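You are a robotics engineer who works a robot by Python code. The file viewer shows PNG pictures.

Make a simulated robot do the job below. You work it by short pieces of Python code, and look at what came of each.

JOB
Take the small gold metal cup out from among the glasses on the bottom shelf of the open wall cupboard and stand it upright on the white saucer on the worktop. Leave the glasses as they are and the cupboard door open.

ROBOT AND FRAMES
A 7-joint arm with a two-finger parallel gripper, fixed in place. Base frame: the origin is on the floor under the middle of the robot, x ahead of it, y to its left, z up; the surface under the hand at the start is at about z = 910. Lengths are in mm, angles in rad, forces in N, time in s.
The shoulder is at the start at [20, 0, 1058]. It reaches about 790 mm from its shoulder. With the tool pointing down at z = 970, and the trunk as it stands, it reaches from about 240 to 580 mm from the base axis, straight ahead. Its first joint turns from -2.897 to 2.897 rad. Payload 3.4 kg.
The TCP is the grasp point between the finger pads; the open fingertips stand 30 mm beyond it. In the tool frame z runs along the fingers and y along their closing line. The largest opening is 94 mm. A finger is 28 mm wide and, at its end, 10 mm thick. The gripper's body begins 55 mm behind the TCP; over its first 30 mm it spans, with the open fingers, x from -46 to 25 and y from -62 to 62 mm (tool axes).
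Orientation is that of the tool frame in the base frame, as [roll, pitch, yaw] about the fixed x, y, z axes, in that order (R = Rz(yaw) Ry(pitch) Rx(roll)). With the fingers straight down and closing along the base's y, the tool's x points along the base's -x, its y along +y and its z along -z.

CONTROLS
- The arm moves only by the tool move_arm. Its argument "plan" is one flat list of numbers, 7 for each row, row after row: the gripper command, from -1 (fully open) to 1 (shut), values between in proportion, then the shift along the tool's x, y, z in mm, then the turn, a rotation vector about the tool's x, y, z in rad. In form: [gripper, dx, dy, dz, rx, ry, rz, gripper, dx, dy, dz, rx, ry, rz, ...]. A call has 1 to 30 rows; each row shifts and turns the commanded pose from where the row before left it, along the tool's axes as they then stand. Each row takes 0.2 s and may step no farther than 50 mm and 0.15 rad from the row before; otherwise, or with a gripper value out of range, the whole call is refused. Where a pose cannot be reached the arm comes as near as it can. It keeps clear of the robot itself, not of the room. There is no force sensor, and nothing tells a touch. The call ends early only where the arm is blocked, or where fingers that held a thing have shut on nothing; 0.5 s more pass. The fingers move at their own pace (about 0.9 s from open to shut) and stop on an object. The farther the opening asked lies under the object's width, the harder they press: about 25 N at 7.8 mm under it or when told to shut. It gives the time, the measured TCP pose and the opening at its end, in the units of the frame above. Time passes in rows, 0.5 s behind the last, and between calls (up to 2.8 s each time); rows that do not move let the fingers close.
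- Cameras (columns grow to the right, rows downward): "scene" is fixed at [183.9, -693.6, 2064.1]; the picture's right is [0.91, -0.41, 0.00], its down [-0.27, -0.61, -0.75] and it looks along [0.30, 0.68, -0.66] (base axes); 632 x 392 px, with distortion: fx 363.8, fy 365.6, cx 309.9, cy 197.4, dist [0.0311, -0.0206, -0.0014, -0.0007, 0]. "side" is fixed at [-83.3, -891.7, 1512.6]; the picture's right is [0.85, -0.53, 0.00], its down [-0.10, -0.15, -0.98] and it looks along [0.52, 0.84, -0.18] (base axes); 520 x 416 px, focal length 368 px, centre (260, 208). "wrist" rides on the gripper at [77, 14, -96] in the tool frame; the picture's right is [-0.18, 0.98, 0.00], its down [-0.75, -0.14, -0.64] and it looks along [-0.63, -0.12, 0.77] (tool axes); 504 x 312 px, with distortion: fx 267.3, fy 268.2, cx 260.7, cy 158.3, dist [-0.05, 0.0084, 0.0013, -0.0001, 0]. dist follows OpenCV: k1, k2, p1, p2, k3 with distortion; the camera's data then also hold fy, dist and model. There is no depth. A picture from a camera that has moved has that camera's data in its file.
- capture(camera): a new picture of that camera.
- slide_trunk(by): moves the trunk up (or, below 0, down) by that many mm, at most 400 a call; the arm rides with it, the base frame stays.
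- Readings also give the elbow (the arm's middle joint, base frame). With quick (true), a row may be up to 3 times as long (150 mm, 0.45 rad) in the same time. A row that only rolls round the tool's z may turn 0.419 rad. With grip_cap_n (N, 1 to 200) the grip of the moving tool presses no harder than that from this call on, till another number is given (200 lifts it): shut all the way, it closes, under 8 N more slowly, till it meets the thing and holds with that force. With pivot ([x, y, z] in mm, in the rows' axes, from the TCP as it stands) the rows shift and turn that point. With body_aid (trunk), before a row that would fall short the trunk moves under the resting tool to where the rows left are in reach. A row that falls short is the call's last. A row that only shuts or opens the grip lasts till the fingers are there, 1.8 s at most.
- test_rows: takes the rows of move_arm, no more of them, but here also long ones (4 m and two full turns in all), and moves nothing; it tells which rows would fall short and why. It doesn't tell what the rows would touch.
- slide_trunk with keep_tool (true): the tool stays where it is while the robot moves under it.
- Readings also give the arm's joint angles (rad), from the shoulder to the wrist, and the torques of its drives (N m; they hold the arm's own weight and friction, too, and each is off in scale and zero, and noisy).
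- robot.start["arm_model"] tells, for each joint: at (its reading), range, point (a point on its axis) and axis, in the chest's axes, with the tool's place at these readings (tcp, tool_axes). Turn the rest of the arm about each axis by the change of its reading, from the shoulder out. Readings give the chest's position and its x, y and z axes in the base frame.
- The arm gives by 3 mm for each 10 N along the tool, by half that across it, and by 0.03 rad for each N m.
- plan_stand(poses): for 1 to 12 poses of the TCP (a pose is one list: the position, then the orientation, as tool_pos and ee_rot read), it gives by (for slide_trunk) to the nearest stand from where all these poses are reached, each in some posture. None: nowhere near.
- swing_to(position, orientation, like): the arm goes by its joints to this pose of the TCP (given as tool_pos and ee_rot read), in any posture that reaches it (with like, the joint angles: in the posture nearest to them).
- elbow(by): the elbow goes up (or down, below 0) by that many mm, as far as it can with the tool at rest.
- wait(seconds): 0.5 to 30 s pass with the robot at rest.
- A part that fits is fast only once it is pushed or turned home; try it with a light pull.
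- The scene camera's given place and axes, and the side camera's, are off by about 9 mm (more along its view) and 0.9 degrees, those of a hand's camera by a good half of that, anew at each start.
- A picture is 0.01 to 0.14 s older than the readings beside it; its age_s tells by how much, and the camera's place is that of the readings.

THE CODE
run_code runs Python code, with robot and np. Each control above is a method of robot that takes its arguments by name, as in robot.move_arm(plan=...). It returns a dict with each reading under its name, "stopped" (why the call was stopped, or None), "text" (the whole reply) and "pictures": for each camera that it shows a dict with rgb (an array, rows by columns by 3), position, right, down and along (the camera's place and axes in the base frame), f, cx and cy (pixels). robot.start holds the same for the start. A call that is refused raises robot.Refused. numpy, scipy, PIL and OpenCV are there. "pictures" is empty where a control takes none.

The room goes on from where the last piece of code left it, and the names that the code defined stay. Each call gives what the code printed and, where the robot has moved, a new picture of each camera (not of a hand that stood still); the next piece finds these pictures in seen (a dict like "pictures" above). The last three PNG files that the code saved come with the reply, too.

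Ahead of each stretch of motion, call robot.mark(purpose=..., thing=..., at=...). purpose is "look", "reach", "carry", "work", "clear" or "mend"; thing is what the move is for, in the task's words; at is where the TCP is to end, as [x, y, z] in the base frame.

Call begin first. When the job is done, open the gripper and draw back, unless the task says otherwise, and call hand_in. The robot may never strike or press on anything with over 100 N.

Request:
begin()

```text
The code runs in /workdir/runs/start0.
clock: 0.0
tool_pos: [346.0, -58.0, 1273.3]
ee_rot: [-3.14, -0.002, -3.141]
width: 93.9
joint angles: [0.442, 0.206, 0.304, 1.059, -0.199, 1.89, 0.047]
joint torques: [0.31, -9.43, 0.18, -5.26, 0.0, -0.04, 0.04]
elbow: [113.8, -33.6, 1366.3]
trunk travel left (down, up): [-176.0, 209.0]
chest position: [1.0, 0.2, 1057.0]
chest axes: [[1.0, 0.0, -0.0011], [0.0, 1.0, -0.0005], [0.0011, 0.0005, 1.0]]
at 0 s; pictures: scene, wrist, side
```

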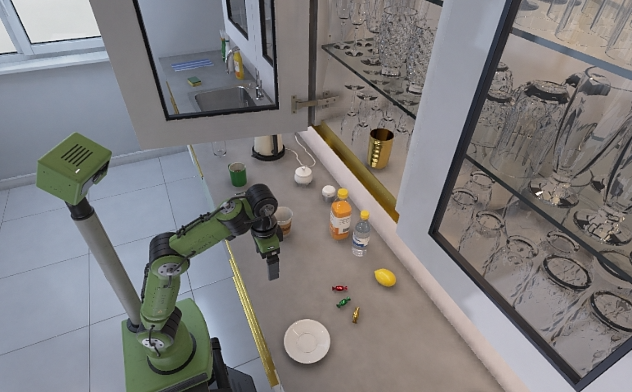

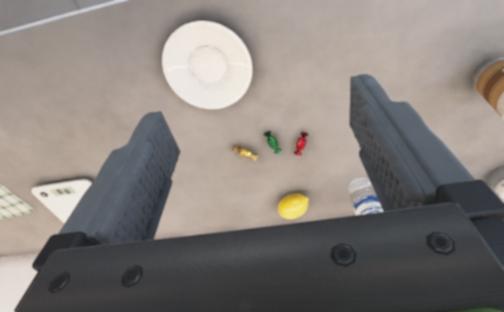

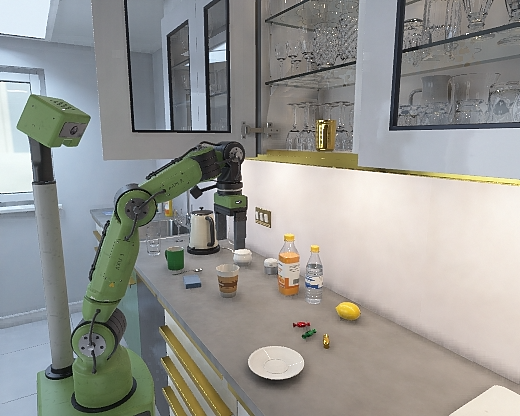

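```python
import cv2, json
from PIL import Image
S=robot.start
print({k:v for k,v in S.items() if k not in('pictures',)})
for k,p in S['pictures'].items():
    print(k,{a:b for a,b in p.items() if a!='rgb'})
def crop(p,box,s,name):
    im=Image.fromarray(p['rgb']).crop(box)
    im=im.resize((im.width*s,im.height*s),Image.BICUBIC); im.save(name)
P=S['pictures']
crop(P['scene'],(290,60,450,240),6,'a.png')
crop(P['side'],(240,60,400,200),6,'b.png')
crop(P['scene'],(0,0,632,392),2,'c.png')
```

```text
{'stopped': None, 'text': 'clock: 0.0\ntool_pos: [346.0, -58.0, 1273.3]\nee_rot: [-3.14, -0.002, -3.141]\nwidth: 93.9\njoint angles: [0.442, 0.206, 0.304, 1.059, -0.199, 1.89, 0.047]\njoint torques: [0.31, -9.43, 0.18, -5.26, 0.0, -0.04, 0.04]\nelbow: [113.8, -33.6, 1366.3]\ntrunk travel left (down, up): [-176.0, 209.0]\nchest position: [1.0, 0.2, 1057.0]\nchest axes: [[1.0, 0.0, -0.0011], [0.0, 1.0, -0.0005], [0.0011, 0.0005, 1.0]]', 'clock': 0.0, 'tool_pos': [346.0, -58.0, 1273.3], 'ee_rot': [-3.14, -0.002, -3.141], 'width': 93.9, 'joint angles': [0.442, 0.206, 0.304, 1.059, -0.199, 1.89, 0.047], 'joint torques': [0.31, -9.43, 0.18, -5.26, 0.0, -0.04, 0.04], 'elbow': [113.8, -33.6, 1366.3], 'trunk travel left (down, up)': [-176.0, 209.0], 'chest position': [1.0, 0.2, 1057.0], 'chest axes': [[1.0, 0.0, -0.0011], [0.0, 1.0, -0.0005], [0.0011, 0.0005, 1.0]], 'arm_model': {'at': [0.44209, 0.20647, 0.30439, 1.05976, -0.19984, 1.89072, 0.04625], 'range': [[-2.86234, 2.86234], [-1.46608, 2.05949], [-2.56563, 2.56563], [0.03491, 2.56563], [-1.46608, 1.46608], [-2.00713, 2.00713], [-3.00197, 3.00197]], 'point': [[19.0, -0.4, -153.5], [18.9, -0.5, 0.8], [36.7, -9.0, 95.3], [111.7, -33.3, 309.2], [274.7, -62.5, 399.2], [342.7, -59.4, 421.8], [342.8, -59.4, 351.8]], 'axis': [[0.0011, 0.0005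, -1.0], [0.4278, 0.9039, 0.0009], [0.1842, -0.0881, 0.9789], [0.1428, 0.9878, 0.0621], [0.315, 0.0141, -0.949], [-0.0463, 0.9989, -0.0005], [0.0009, -0.0005, -1.0]], 'slides': [False, False, False, False, False, False, False], 'tcp': [342.9, -59.5, 216.8], 'tool_axes': [[-1.0, 0.0, -0.0009], [0.0, 1.0, -0.0005], [0.0009, -0.0005, -1.0]]}}
scene {'position': array([ 183.9, -693.6, 2064.1]), 'right': array([ 0.9129, -0.4081,  0.    ]), 'down': array([-0.2712, -0.6066, -0.7473]), 'along': array([ 0.305 ,  0.6822, -0.6645]), 'f': 363.8, 'cx': 309.9, 'cy': 197.4, 'fy': 365.6, 'dist': array([ 0.0311, -0.0206, -0.0014, -0.0007,  0.    ]), 'model': 'radial', 'age_s': 0.108}
wrist {'position': array([ 269.8,  -43.9, 1368.5]), 'right': array([ 0.1841,  0.9829, -0.0029]), 'down': array([ 0.7544, -0.1394,  0.6414]), 'along': array([ 0.6302, -0.1202, -0.7671]), 'f': 267.3, 'cx': 260.7, 'cy': 158.3, 'fy': 268.2, 'dist': array([-0.05  ,  0.0084,  0.0013, -0.0001,  0.    ]), 'model': 'radial', 'age_s': 0.033}
side {'position': array([ -83.3, -891.7, 1512.6]), 'right': array([ 0.8492, -0.5281,  0.    ]), 'down': array([-0.0956, -0.1538, -0.9835]), 'along': array([ 0.5193,  0.8352, -0.1811]), 'f': 368.4, 'cx': 260.0, 'cy': 208.0, 'age_s': 0.079}
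at 0 s; pictures: a.png, b.png, c.png
```

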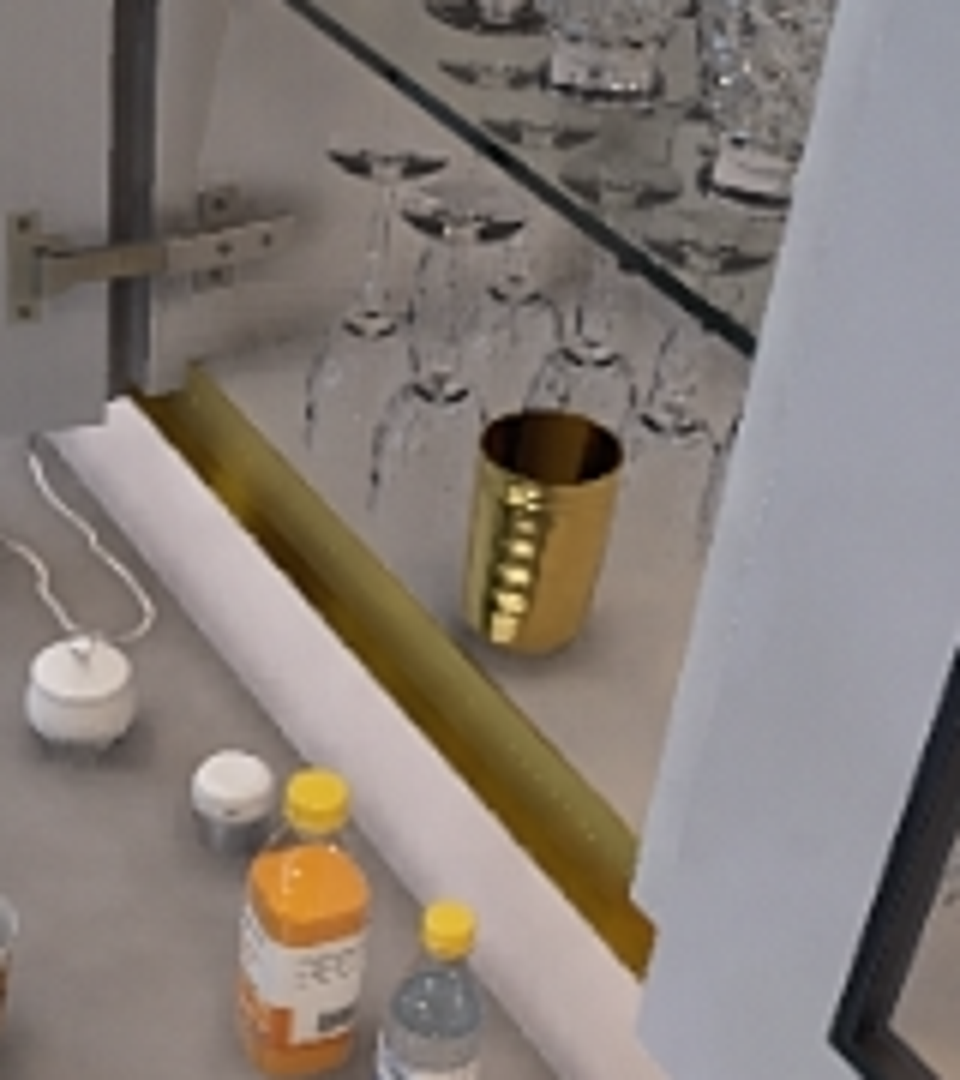

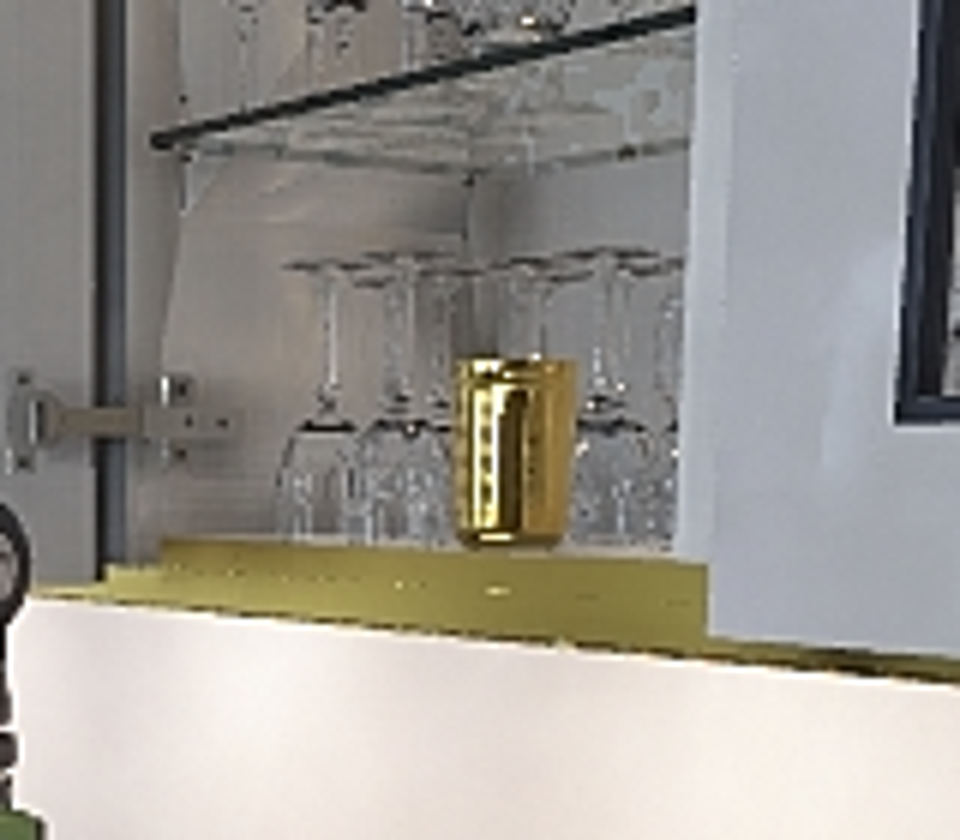

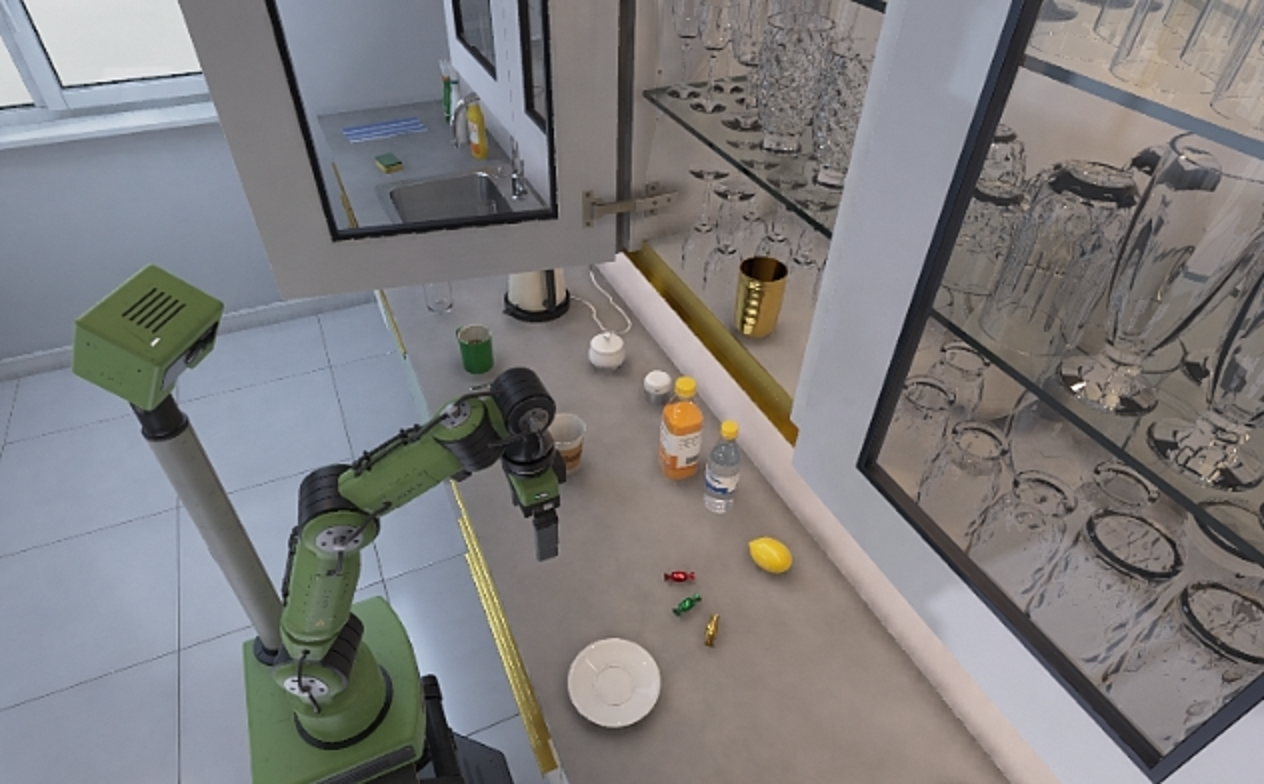

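```python
from scipy.spatial.transform import Rotation as Rot
def Kd(p):
    K=np.array([[p['f'],0,p['cx']],[0,p.get('fy',p['f']),p['cy']],[0,0,1.]]); return K,np.array(p.get('dist',np.zeros(5)),float)
def ray(p,uv):
    K,d=Kd(p); n=cv2.undistortPoints(np.array([[uv]],float),K,d)[0,0]
    v=n[0]*p['right']+n[1]*p['down']+p['along']; return np.array(p['position']),v/np.linalg.norm(v)
def proj(p,X):
    K,d=Kd(p); X=np.atleast_2d(np.array(X,float))-p['position']
    C=np.stack([X@p['right'],X@p['down'],X@p['along']],1)
    return cv2.projectPoints(C,np.zeros(3),np.zeros(3),K,d)[0][:,0]
def tri(*obs):
    A=np.zeros((3,3));b=np.zeros(3);rs=[ray(p,uv) for p,uv in obs]
    for o,v in rs:
        M=np.eye(3)-np.outer(v,v);A+=M;b+=M@o
    X=np.linalg.solve(A,b)
    return X.round(1),[round(float(np.linalg.norm(np.cross(X-o,v))),1) for o,v in rs]
def onp(p,uv,ax,val):
    o,v=ray(p,uv); return (o+v*(val-o[ax])/v[ax]).round(1)
sc,sd,wr=P['scene'],P['side'],P['wrist']
a=lambda x,y:(290+x/6-.5,60+y/6-.5)
b=lambda x,y:(240+x/6-.5,60+y/6-.5)
print('cup top',tri((sc,a(552,448)),(sd,b(518,360))))
print('cup bottom',tri((sc,a(525,620)),(sd,b(511,545))))
print('shelf left front',tri((sc,a(192,365)),(sd,b(162,540))))
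print('glass shelf left front',tri((sc,(322,46)),(sd,b(153,140))))
print('right door bottom left',tri((sc,a(640,1040)),(sd,b(708,635))))
print('hinge screw',tri((sc,a(265,240)),(sd,b(222,423))))
print('hinge door screw',tri((sc,a(22,313)),(sd,b(22,463))))
print('open door corner',tri((sc,(141,149.5)),(sd,(104,159.5))))
print('glass1 foot',tri((sc,a(388,158)),(sd,b(327,265))))
print('glass2 foot',tri((sc,a(463,220)),(sd,b(410,258))))
print('saucer',tri((sc,(307,341)),(sd,(276,361)),(wr,(207,64))))
print('lemon',tri((sc,(385,277)),(sd,(348,311)),(wr,(293,206))))
print('red',tri((sc,(339.5,288)),(sd,(301,324.5)),(wr,(302,143))))
print('tcp',proj(sc,S['tool_pos']),proj(sd,S['tool_pos']))
crop(sc,(230,180,410,380),5,'a.png')
crop(sd,(180,130,380,400),4,'b.png')
crop(wr,(130,0,380,230),4,'c.png')
```

```text
cup top (array([ 671.4,  -45.5, 1572.6]), [0.3, 0.3])
cup bottom (array([ 672.4,  -43.5, 1482.6]), [0.3, 0.3])
shelf left front (array([ 634.9,  222.2, 1480.3]), [1.4, 1.4])
glass shelf left front (array([ 631.2,  225.2, 1706.8]), [0.2, 0.2])
right door bottom left (array([ 593.6, -254.9, 1452.4]), [1.8, 1.8])
hinge screw (array([ 669.5,  211.4, 1548.4]), [1.7, 1.7])
hinge door screw (array([ 545. ,  232.2, 1524.9]), [2.3, 2.3])
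open door corner (array([ 103.8,  315.8, 1457.4]), [6.2, 6.2])
glass1 foot (array([ 676.7,  116.5, 1630.8]), [0.9, 0.9])
glass2 foot (array([ 679.1,   50.7, 1629.6]), [1.0, 1.0])
saucer (array([ 412.9, -164.2,  937.6]), [4.0, 5.9, 3.7])
lemon (array([776. , -62.9, 946.3]), [4.6, 4.2, 2.8])
red (array([606.7, -24.4, 926.6]), [4.7, 4.3, 2.6])
tcp [[269.66903826 255.95667752]] [[231.02205824 233.29309579]]
at 0 s; pictures: a.png, b.png, c.png
```

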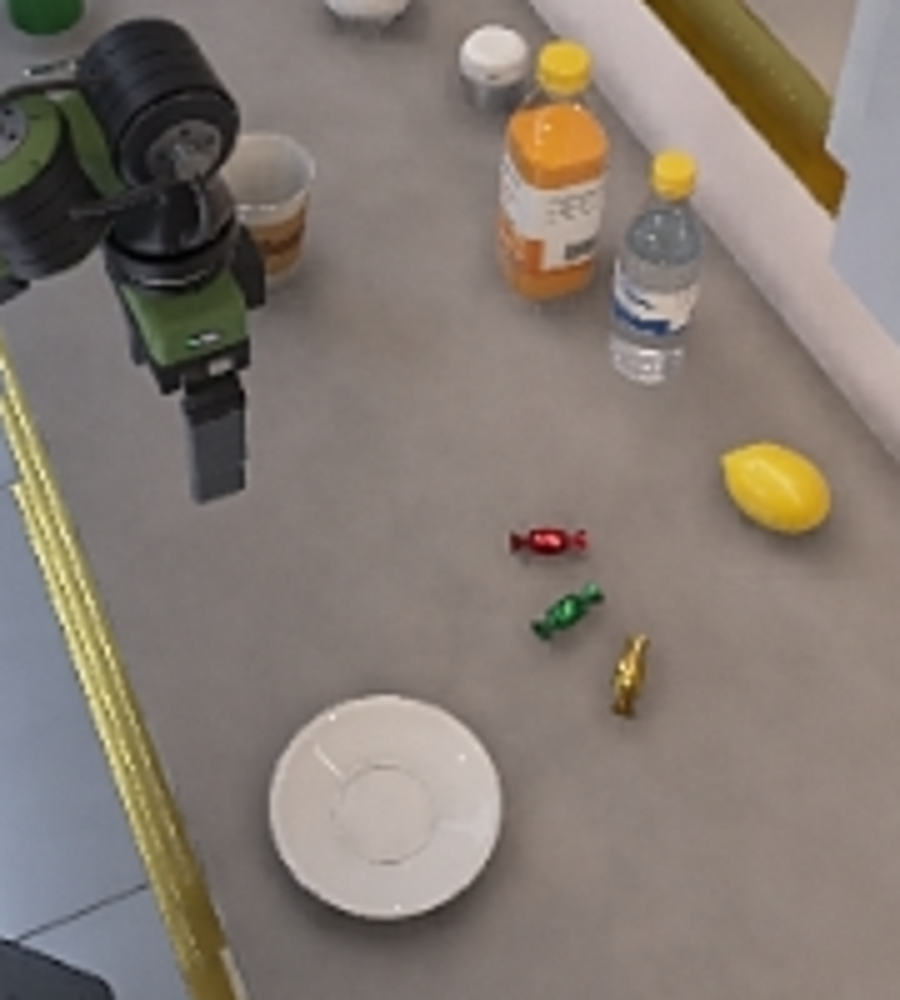

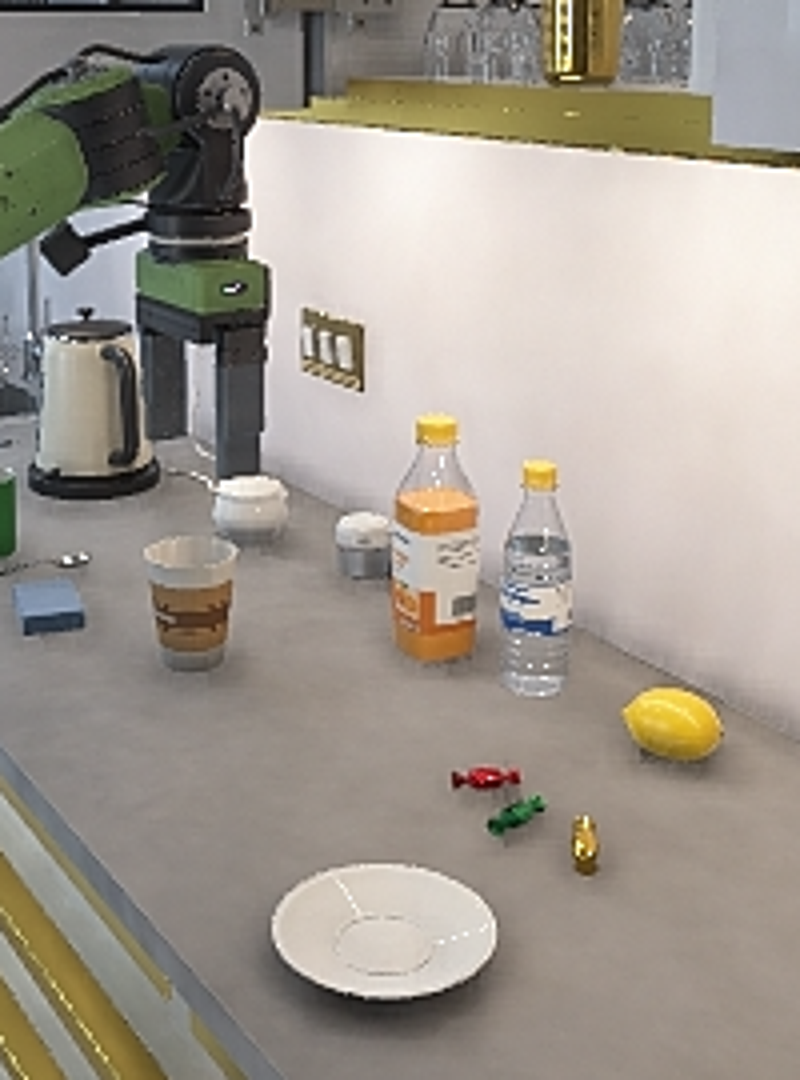

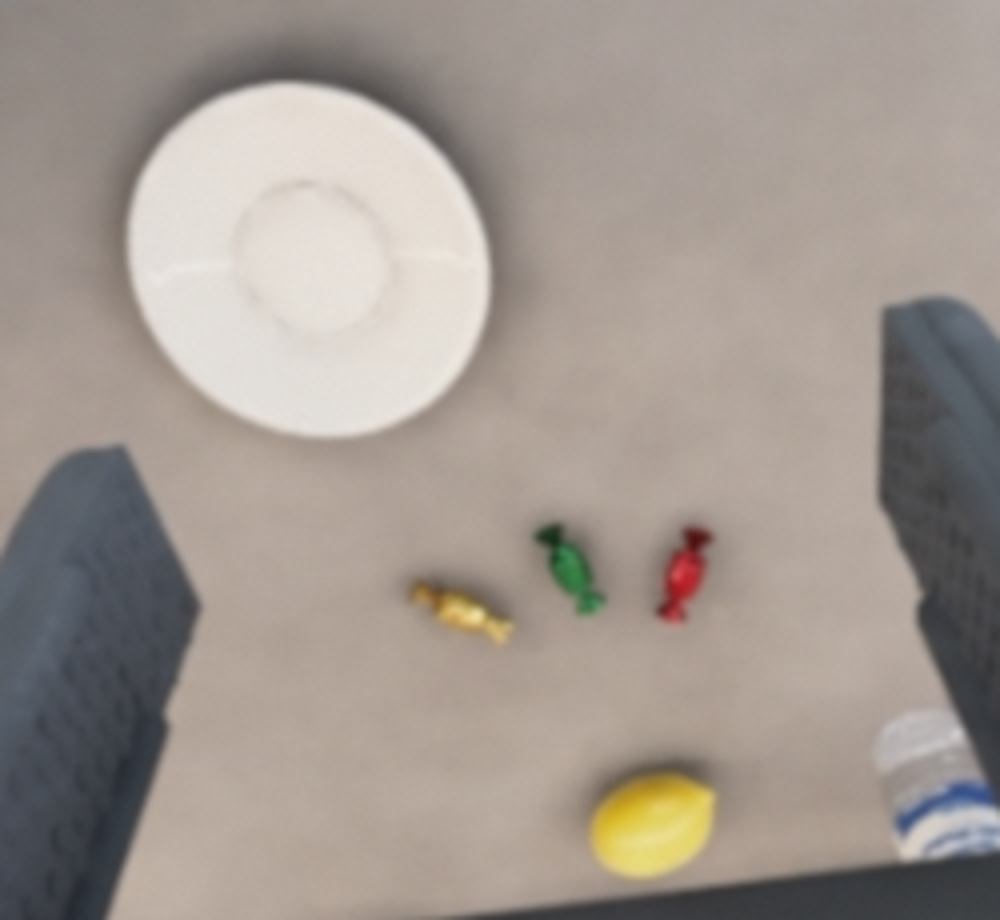

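```python
from scipy.optimize import least_squares
M=S['arm_model'];q0=np.array(M['at']);rg=np.array(M['range']);pts=np.array(M['point']);axs=np.array(M['axis']);axs/=np.linalg.norm(axs,axis=1)[:,None]
CA=np.array(S['chest axes']).T;CP=np.array(S['chest position'])
def fk(q,dz=0,full=False):
    R=np.eye(3);t=np.zeros(3);J=[]
    for i in range(7):
        J.append(R@pts[i]+t)
        Ri=Rot.from_rotvec(axs[i]*(q[i]-q0[i])).as_matrix()
        t=t+R@(pts[i]-Ri@pts[i]);R=R@Ri
    p=CA@(R@np.array(M['tcp'])+t)+CP+[0,0,dz];Rt=CA@R@np.array(M['tool_axes']).T
    if full: return p,Rt,np.array(J)@CA.T+CP+[0,0,dz]
    return p,Rt
def ori(th,yaw=0,up=False):
    th=np.radians(th);z=np.array([np.cos(th),0,-np.sin(th)]);y=np.array([0,-1. if up else 1.,0])
    return Rot.from_euler('z',yaw,degrees=True).as_matrix()@np.stack([np.cross(y,z),y,z],1)
def ik(p,R,dz,qi,w=.5):
    def f(q):
        pp,RR=fk(q,dz);return np.r_[pp-p,300*Rot.from_matrix(RR@R.T).as_rotvec(),w*(q-qi)]
    r=least_squares(f,np.clip(qi,rg[:,0]+1e-3,rg[:,1]-1e-3),bounds=(rg[:,0],rg[:,1]))
    return r.x,np.linalg.norm(r.fun[:6])
np.set_printoptions(suppress=True,precision=2,linewidth=160)
print(fk(q0,0,True))
for th in (0,10,15,20,25,30,35):
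    R=ori(th,-4);p=np.array([672,-44,1540])-8*R[:,2]
    q,e=ik(p,R,205,np.array([.1,.5,0,.6,0,.3,0]));print(th,'cup',q,round(e,1))
    for dz in (205,100,0,-100):
        R=ori(th,-23);p=np.array([413,-164,980])-8*R[:,2]
        q,e=ik(p,R,dz,np.array([.4,.9,0,2,0,-.8,0]));print('    saucer',dz,q,round(e,1),fk(q,dz,True)[2][[3,4,5]].round().tolist())
print('head',tri((sc,(75,133)),(sd,(31,94))), tri((sc,(97,175)),(sd,(73,130))))
print('wrist cam in side',proj(sd,wr['position']),(proj(sd,wr['position'])+.5-[180,130])*4)
print('worktop edge',onp(wr,(0,35),2,910),onp(wr,(128,1),2,910),onp(sd,(250,398),2,915),onp(sd,(180,316),2,915))
crop(sd,(170,130,270,260),9,'b.png')
crop(sd,(0,0,520,416),2,'a.png')
```

```text
(array([ 344.14,  -59.19, 1273.45]), array([[-1., -0., -0.],
       [-0.,  1., -0.],
       [ 0., -0., -1.]]), array([[  19.83,   -0.28,  903.48],
       [  19.9 ,   -0.3 , 1057.78],
       [  37.8 ,   -8.75, 1152.26],
       [ 113.04,  -32.95, 1366.09],
       [ 276.14,  -62.1 , 1455.93],
       [ 344.16,  -58.99, 1478.45],
       [ 344.19,  -59.02, 1408.45]]))
0 cup [ 0.07  0.49  0.01  1.18  0.01 -0.1  -0.  ] 0.0
    saucer 205 [ 0.4   1.56  0.01  2.07 -0.   -2.01 -0.01] 24.7 [[317.0, -126.0, 1232.0], [265.0, -102.0, 1052.0], [235.0, -88.0, 989.0]]
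    saucer 100 [-0.45  1.92 -1.3   2.45 -1.45 -2.01  0.21] 0.0 [[303.0, 101.0, 1038.0], [250.0, -80.0, 1044.0], [217.0, -81.0, 980.0]]
    saucer 0 [ 0.43  0.91  0.04  2.57 -0.   -1.91 -0.04] 11.8 [[271.0, -113.0, 1228.0], [248.0, -96.0, 1042.0], [227.0, -85.0, 974.0]]
    saucer -100 [ 0.1   0.46 -0.33  2.57  0.   -1.43  0.15] 24.7 [[191.0, -29.0, 1231.0], [235.0, -76.0, 1054.0], [240.0, -90.0, 984.0]]
10 cup [ 0.07  0.52  0.01  0.98  0.01  0.24 -0.  ] 0.0
    saucer 205 [ 0.4   1.49  0.01  2.21 -0.01 -1.96 -0.02] 0.0 [[318.0, -126.0, 1253.0], [255.0, -98.0, 1078.0], [220.0, -82.0, 1017.0]]
    saucer 100 [ 0.4   1.14  0.    2.49 -0.02 -1.89 -0.02] 0.0 [[303.0, -119.0, 1260.0], [251.0, -96.0, 1080.0], [220.0, -82.0, 1017.0]]
    saucer 0 [ 1.18  1.09  0.97  2.57 -0.   -1.57 -0.84] 18.9 [[158.0, -262.0, 1189.0], [224.0, -141.0, 1061.0], [237.0, -89.0, 1013.0]]
    saucer -100 [ 0.29  0.27 -0.11  2.57 -0.   -1.08  0.03] 14.1 [[134.0, -38.0, 1258.0], [213.0, -77.0, 1092.0], [232.0, -87.0, 1023.0]]
15 cup [ 0.07  0.56  0.    0.84  0.01  0.44 -0.  ] 0.0
    saucer 205 [ 0.4   1.43  0.01  2.25 -0.01 -1.85 -0.02] 0.0 [[318.0, -127.0, 1273.0], [257.0, -99.0, 1096.0], [224.0, -84.0, 1035.0]]
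    saucer 100 [ 0.4   1.07  0.    2.51 -0.03 -1.75 -0.02] 0.0 [[296.0, -116.0, 1282.0], [251.0, -97.0, 1100.0], [224.0, -84.0, 1035.0]]
    saucer 0 [ 0.27  0.65 -0.14  2.57  0.   -1.37  0.09] 17.4 [[233.0, -64.0, 1293.0], [247.0, -86.0, 1106.0], [240.0, -90.0, 1035.0]]
    saucer -100 [ 0.29  0.21 -0.11  2.57 -0.   -0.94  0.02] 5.1 [[115.0, -33.0, 1265.0], [205.0, -74.0, 1105.0], [228.0, -85.0, 1038.0]]
20 cup [ 0.06  0.64 -0.    0.62  0.01  0.66 -0.  ] 0.0
    saucer 205 [ 0.4   1.37  0.01  2.29 -0.02 -1.74 -0.02] 0.0 [[316.0, -127.0, 1293.0], [261.0, -101.0, 1115.0], [229.0, -86.0, 1053.0]]
    saucer 100 [ 0.39  0.99 -0.01  2.53 -0.04 -1.6  -0.03] 0.0 [[287.0, -111.0, 1304.0], [252.0, -98.0, 1119.0], [229.0, -86.0, 1053.0]]
    saucer 0 [ 0.33  0.57 -0.07  2.57 -0.   -1.2   0.04] 12.7 [[210.0, -68.0, 1311.0], [241.0, -88.0, 1126.0], [241.0, -91.0, 1054.0]]
    saucer -100 [ 0.38  0.16  0.    2.54  0.03 -0.78  0.03] 0.0 [[98.0, -32.0, 1270.0], [201.0, -72.0, 1118.0], [229.0, -86.0, 1053.0]]
25 cup [ 0.07  0.79 -0.    0.24 -0.    0.97  0.  ] 5.1
    saucer 205 [ 0.41  1.3   0.01  2.31 -0.02 -1.61 -0.04] 0.0 [[313.0, -127.0, 1314.0], [264.0, -104.0, 1134.0], [235.0, -89.0, 1070.0]]
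    saucer 100 [ 0.37  0.92 -0.04  2.53 -0.06 -1.44 -0.03] 0.0 [[278.0, -102.0, 1325.0], [254.0, -99.0, 1138.0], [235.0, -89.0, 1070.0]]
    saucer 0 [ 0.34  0.5  -0.05  2.57 -0.   -1.05  0.03] 5.4 [[192.0, -64.0, 1325.0], [236.0, -87.0, 1143.0], [240.0, -91.0, 1071.0]]
    saucer -100 [ 0.39  0.12  0.01  2.49  0.02 -0.6   0.02] 0.0 [[87.0, -27.0, 1273.0], [202.0, -73.0, 1132.0], [235.0, -89.0, 1070.0]]
30 cup [ 0.07  0.78 -0.    0.24 -0.    1.04  0.  ] 19.4
    saucer 205 [ 0.42  1.24  0.01  2.33 -0.06 -1.47 -0.07] 0.0 [[309.0, -128.0, 1335.0], [268.0, -108.0, 1152.0], [243.0, -92.0, 1086.0]]
    saucer 100 [ 0.34  0.85 -0.06  2.52 -0.02 -1.27  0.03] 0.0 [[268.0, -91.0, 1345.0], [259.0, -96.0, 1156.0], [243.0, -92.0, 1086.0]]
    saucer 0 [ 0.38  0.44 -0.01  2.55  0.02 -0.89  0.03] 0.0 [[175.0, -62.0, 1335.0], [234.0, -86.0, 1157.0], [243.0, -92.0, 1086.0]]
    saucer -100 [ 0.39  0.09  0.01  2.43  0.02 -0.42  0.02] 0.0 [[79.0, -24.0, 1275.0], [205.0, -75.0, 1145.0], [243.0, -92.0, 1086.0]]
35 cup [ 0.07  0.78 -0.    0.24 -0.    1.1   0.  ] 34.1
    saucer 205 [ 0.2   1.19 -0.22  2.33 -0.08 -1.32  0.16] 0.0 [[324.0, -70.0, 1350.0], [280.0, -95.0, 1169.0], [252.0, -96.0, 1102.0]]
    saucer 100 [ 0.37  0.78 -0.02  2.49  0.01 -1.09  0.04] 0.0 [[255.0, -91.0, 1361.0], [262.0, -97.0, 1173.0], [252.0, -96.0, 1102.0]]
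    saucer 0 [ 0.38  0.39 -0.    2.5   0.02 -0.71  0.02] 0.0 [[163.0, -58.0, 1343.0], [236.0, -88.0, 1172.0], [252.0, -96.0, 1102.0]]
    saucer -100 [ 0.39  0.08  0.01  2.36  0.01 -0.26  0.01] 0.0 [[75.0, -23.0, 1276.0], [210.0, -77.0, 1157.0], [252.0, -96.0, 1102.0]]
head (array([ -39.2,  206. , 1614.5]), [26.9, 26.9]) (array([  10.3,  115.8, 1537.9]), [2.9, 2.9])
wrist cam in side [[200.63 199.  ]] [[ 84.52 277.98]]
worktop edge [ 301.2 -496.8  910. ] [ 301.4 -257.9  910. ] [ 304.7 -223.   915. ] [307.4 260.1 915. ]
at 0 s; pictures: b.png, a.png
```

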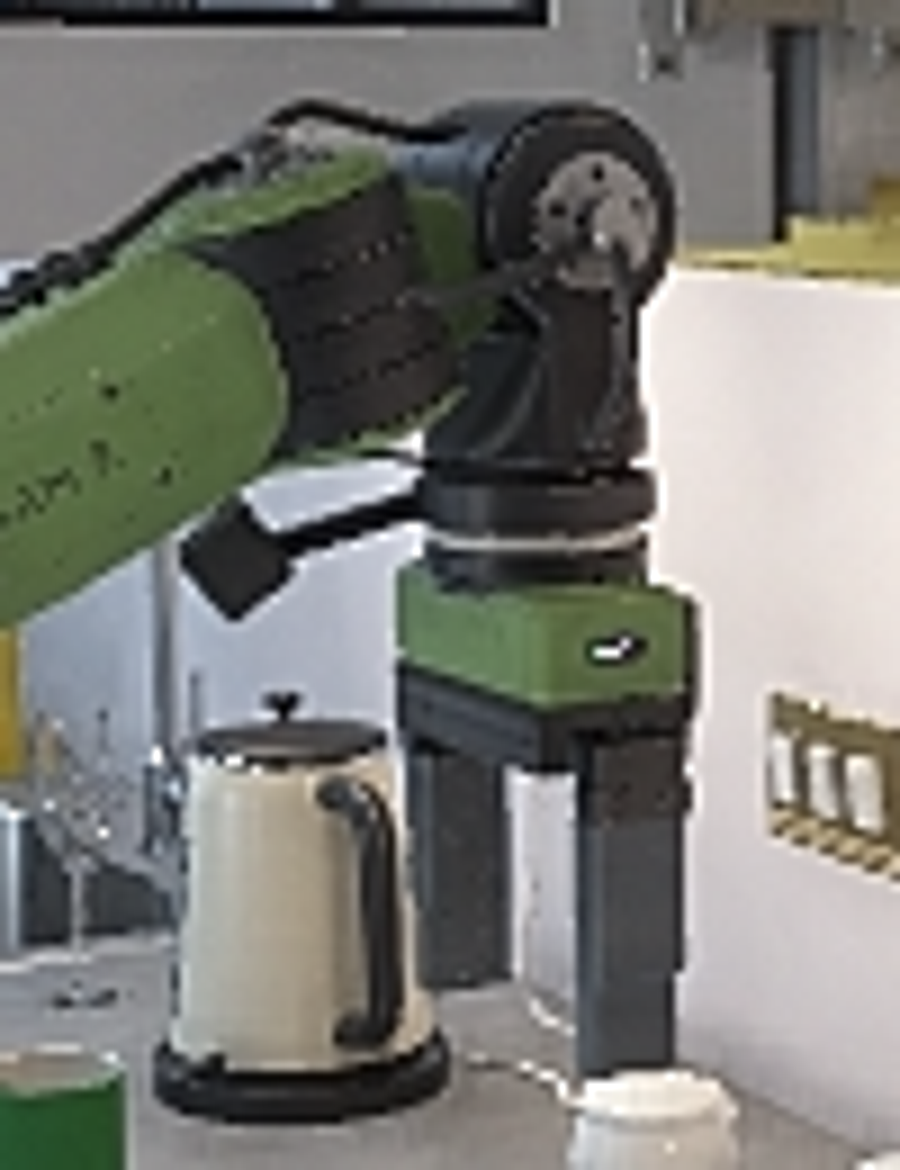

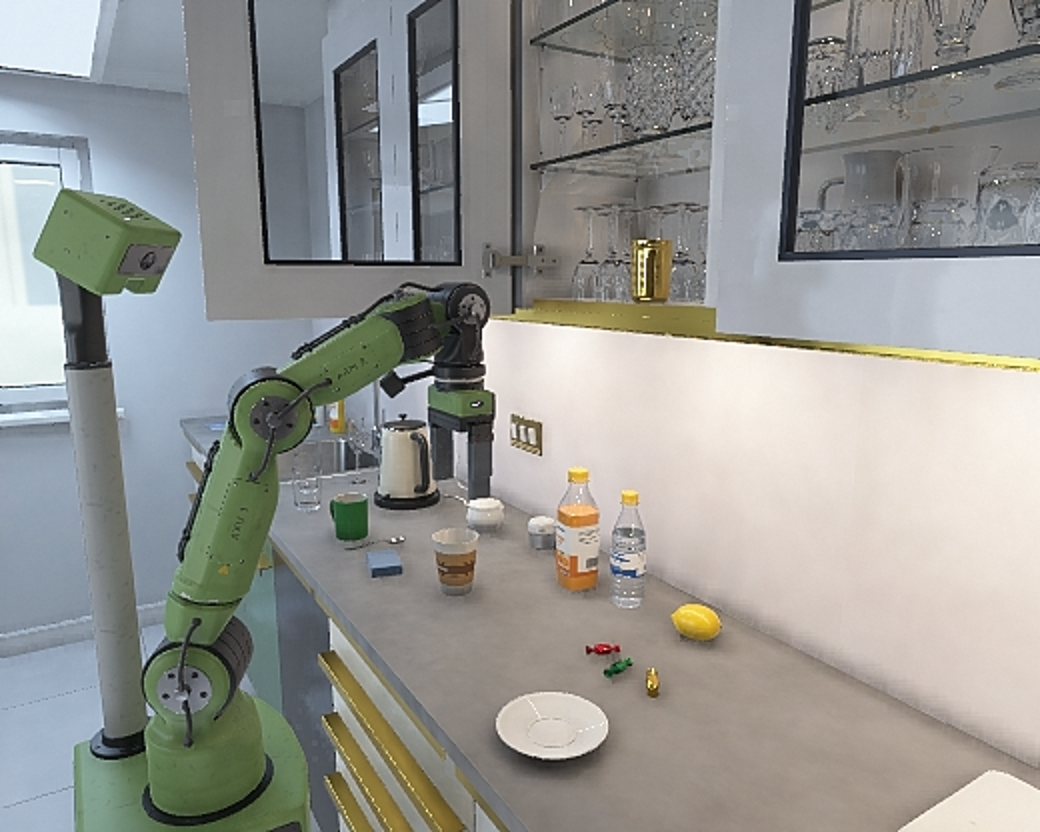

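```python
def pose(r): return np.array(r['tool_pos'],float),Rot.from_euler('xyz',r['ee_rot']).as_matrix()
def gw(w): return 1-2*w/94.
def rows_from(p0,R0,poses,gs):
    out=[];p,R=p0,R0
    for (p1,R1),g in zip(poses,gs):
        out+=[float(g),*map(float,R.T@(p1-p)),*map(float,Rot.from_matrix(R.T@R1).as_rotvec())];p,R=p1,R1
    return out
def ease(n): 
    t=np.arange(1,n+1)/n;return t*t*(3-2*t)
def line(p0,R0,p1,R1,n):
    rv=Rot.from_matrix(R0.T@R1).as_rotvec()
    return [(p0+(np.array(p1)-p0)*s,R0@Rot.from_rotvec(rv*s).as_matrix()) for s in ease(n)]
pre=np.array([550,-44,1555.]);Rg=ori(20,0)
robot.mark(purpose='reach',thing='small gold metal cup',at=pre.tolist())
r=robot.slide_trunk(by=205);print(r['text'])
p,R=pose(r)
plan=rows_from(p,R,line(p,R,pre,Rg,14),[gw(84)]*14)
t=robot.test_rows(plan=plan);print(t)
```

```text
clock: 3.1
tool_pos: [346.7, -59.0, 1475.8]
ee_rot: [-3.14, -0.002, -3.141]
width: 93.9
joint angles: [0.438, 0.204, 0.298, 1.068, -0.201, 1.885, 0.045]
joint torques: [-0.01, -9.02, 0.46, -5.56, 0.06, 0.04, -0.03]
elbow: [110.8, -33.2, 1572.1]
trunk travel left (down, up): [-381.0, 4.0]
chest position: [0.8, 1.3, 1261.8]
chest axes: [[1.0, 0.0, -0.0011], [0.0, 1.0, -0.0005], [0.0011, 0.0005, 1.0]]
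{'stopped': None, 'text': 'every row is in reach', 'every row is in reach': '', 'pictures': {}}
at 3 s; pictures: scene, wrist, side
```

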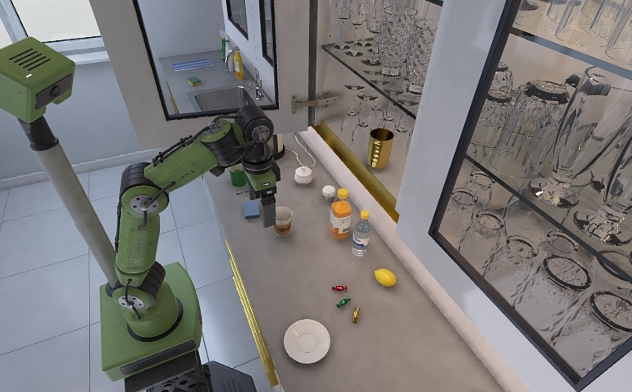

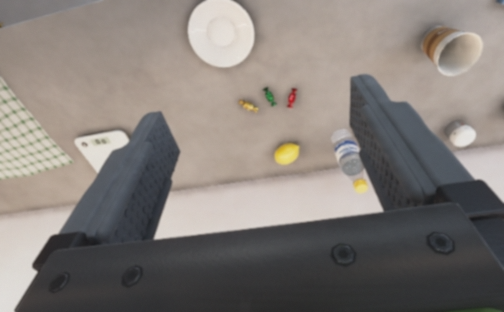

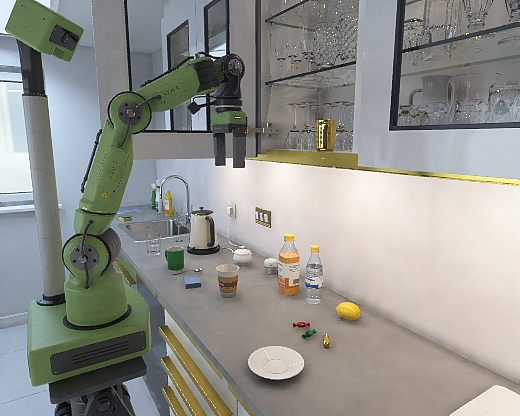

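```python
P1=dict(seen);r1=r
r=robot.move_arm(plan=plan);print(r['text']);r2=r
P2={k:robot.capture(camera=k)['pictures'][k] for k in('scene','side','wrist')}
crop(P2['wrist'],(0,0,504,312),3,'a.png')
crop(P2['scene'],(270,80,430,220),6,'b.png')
crop(P2['side'],(220,70,380,190),6,'c.png')
print({a:b for a,b in P2['wrist'].items() if a!='rgb'})
print(proj(P2['wrist'],[[672,-44,1482],[672,-45,1573]]))
```

```text
clock: 7.0
tool_pos: [547.9, -46.9, 1559.3]
ee_rot: [-3.14, 1.222, -3.141]
width: 84.1
joint angles: [0.354, 0.157, 0.23, 1.34, -0.115, 0.428, -0.028]
joint torques: [0.01, -9.77, 0.17, -7.04, 0.01, -0.76, -0.01]
elbow: [101.4, -21.5, 1574.1]
joints allow a turn about the tool's z of: [3.142, -2.967]
trunk travel left (down, up): [-381.0, 4.0]
chest position: [0.8, 1.4, 1261.5]
chest axes: [[1.0, 0.0, -0.0011], [0.0, 1.0, -0.0005], [0.0011, 0.0005, 1.0]]
{'position': array([ 429.9,  -31.9, 1519.1]), 'right': array([0.06, 0.98, 0.17]), 'down': array([-0.35, -0.14,  0.93]), 'along': array([ 0.94, -0.12,  0.33]), 'f': 267.3, 'cx': 260.7, 'cy': 158.3, 'fy': 268.2, 'dist': array([-0.05,  0.01,  0.  , -0.  ,  0.  ]), 'model': 'radial', 'age_s': 0.036}
[[257.46  14.98]
 [273.85 122.85]]
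at 7 s; pictures: scene, wrist, side, a.png, b.png, c.png
```

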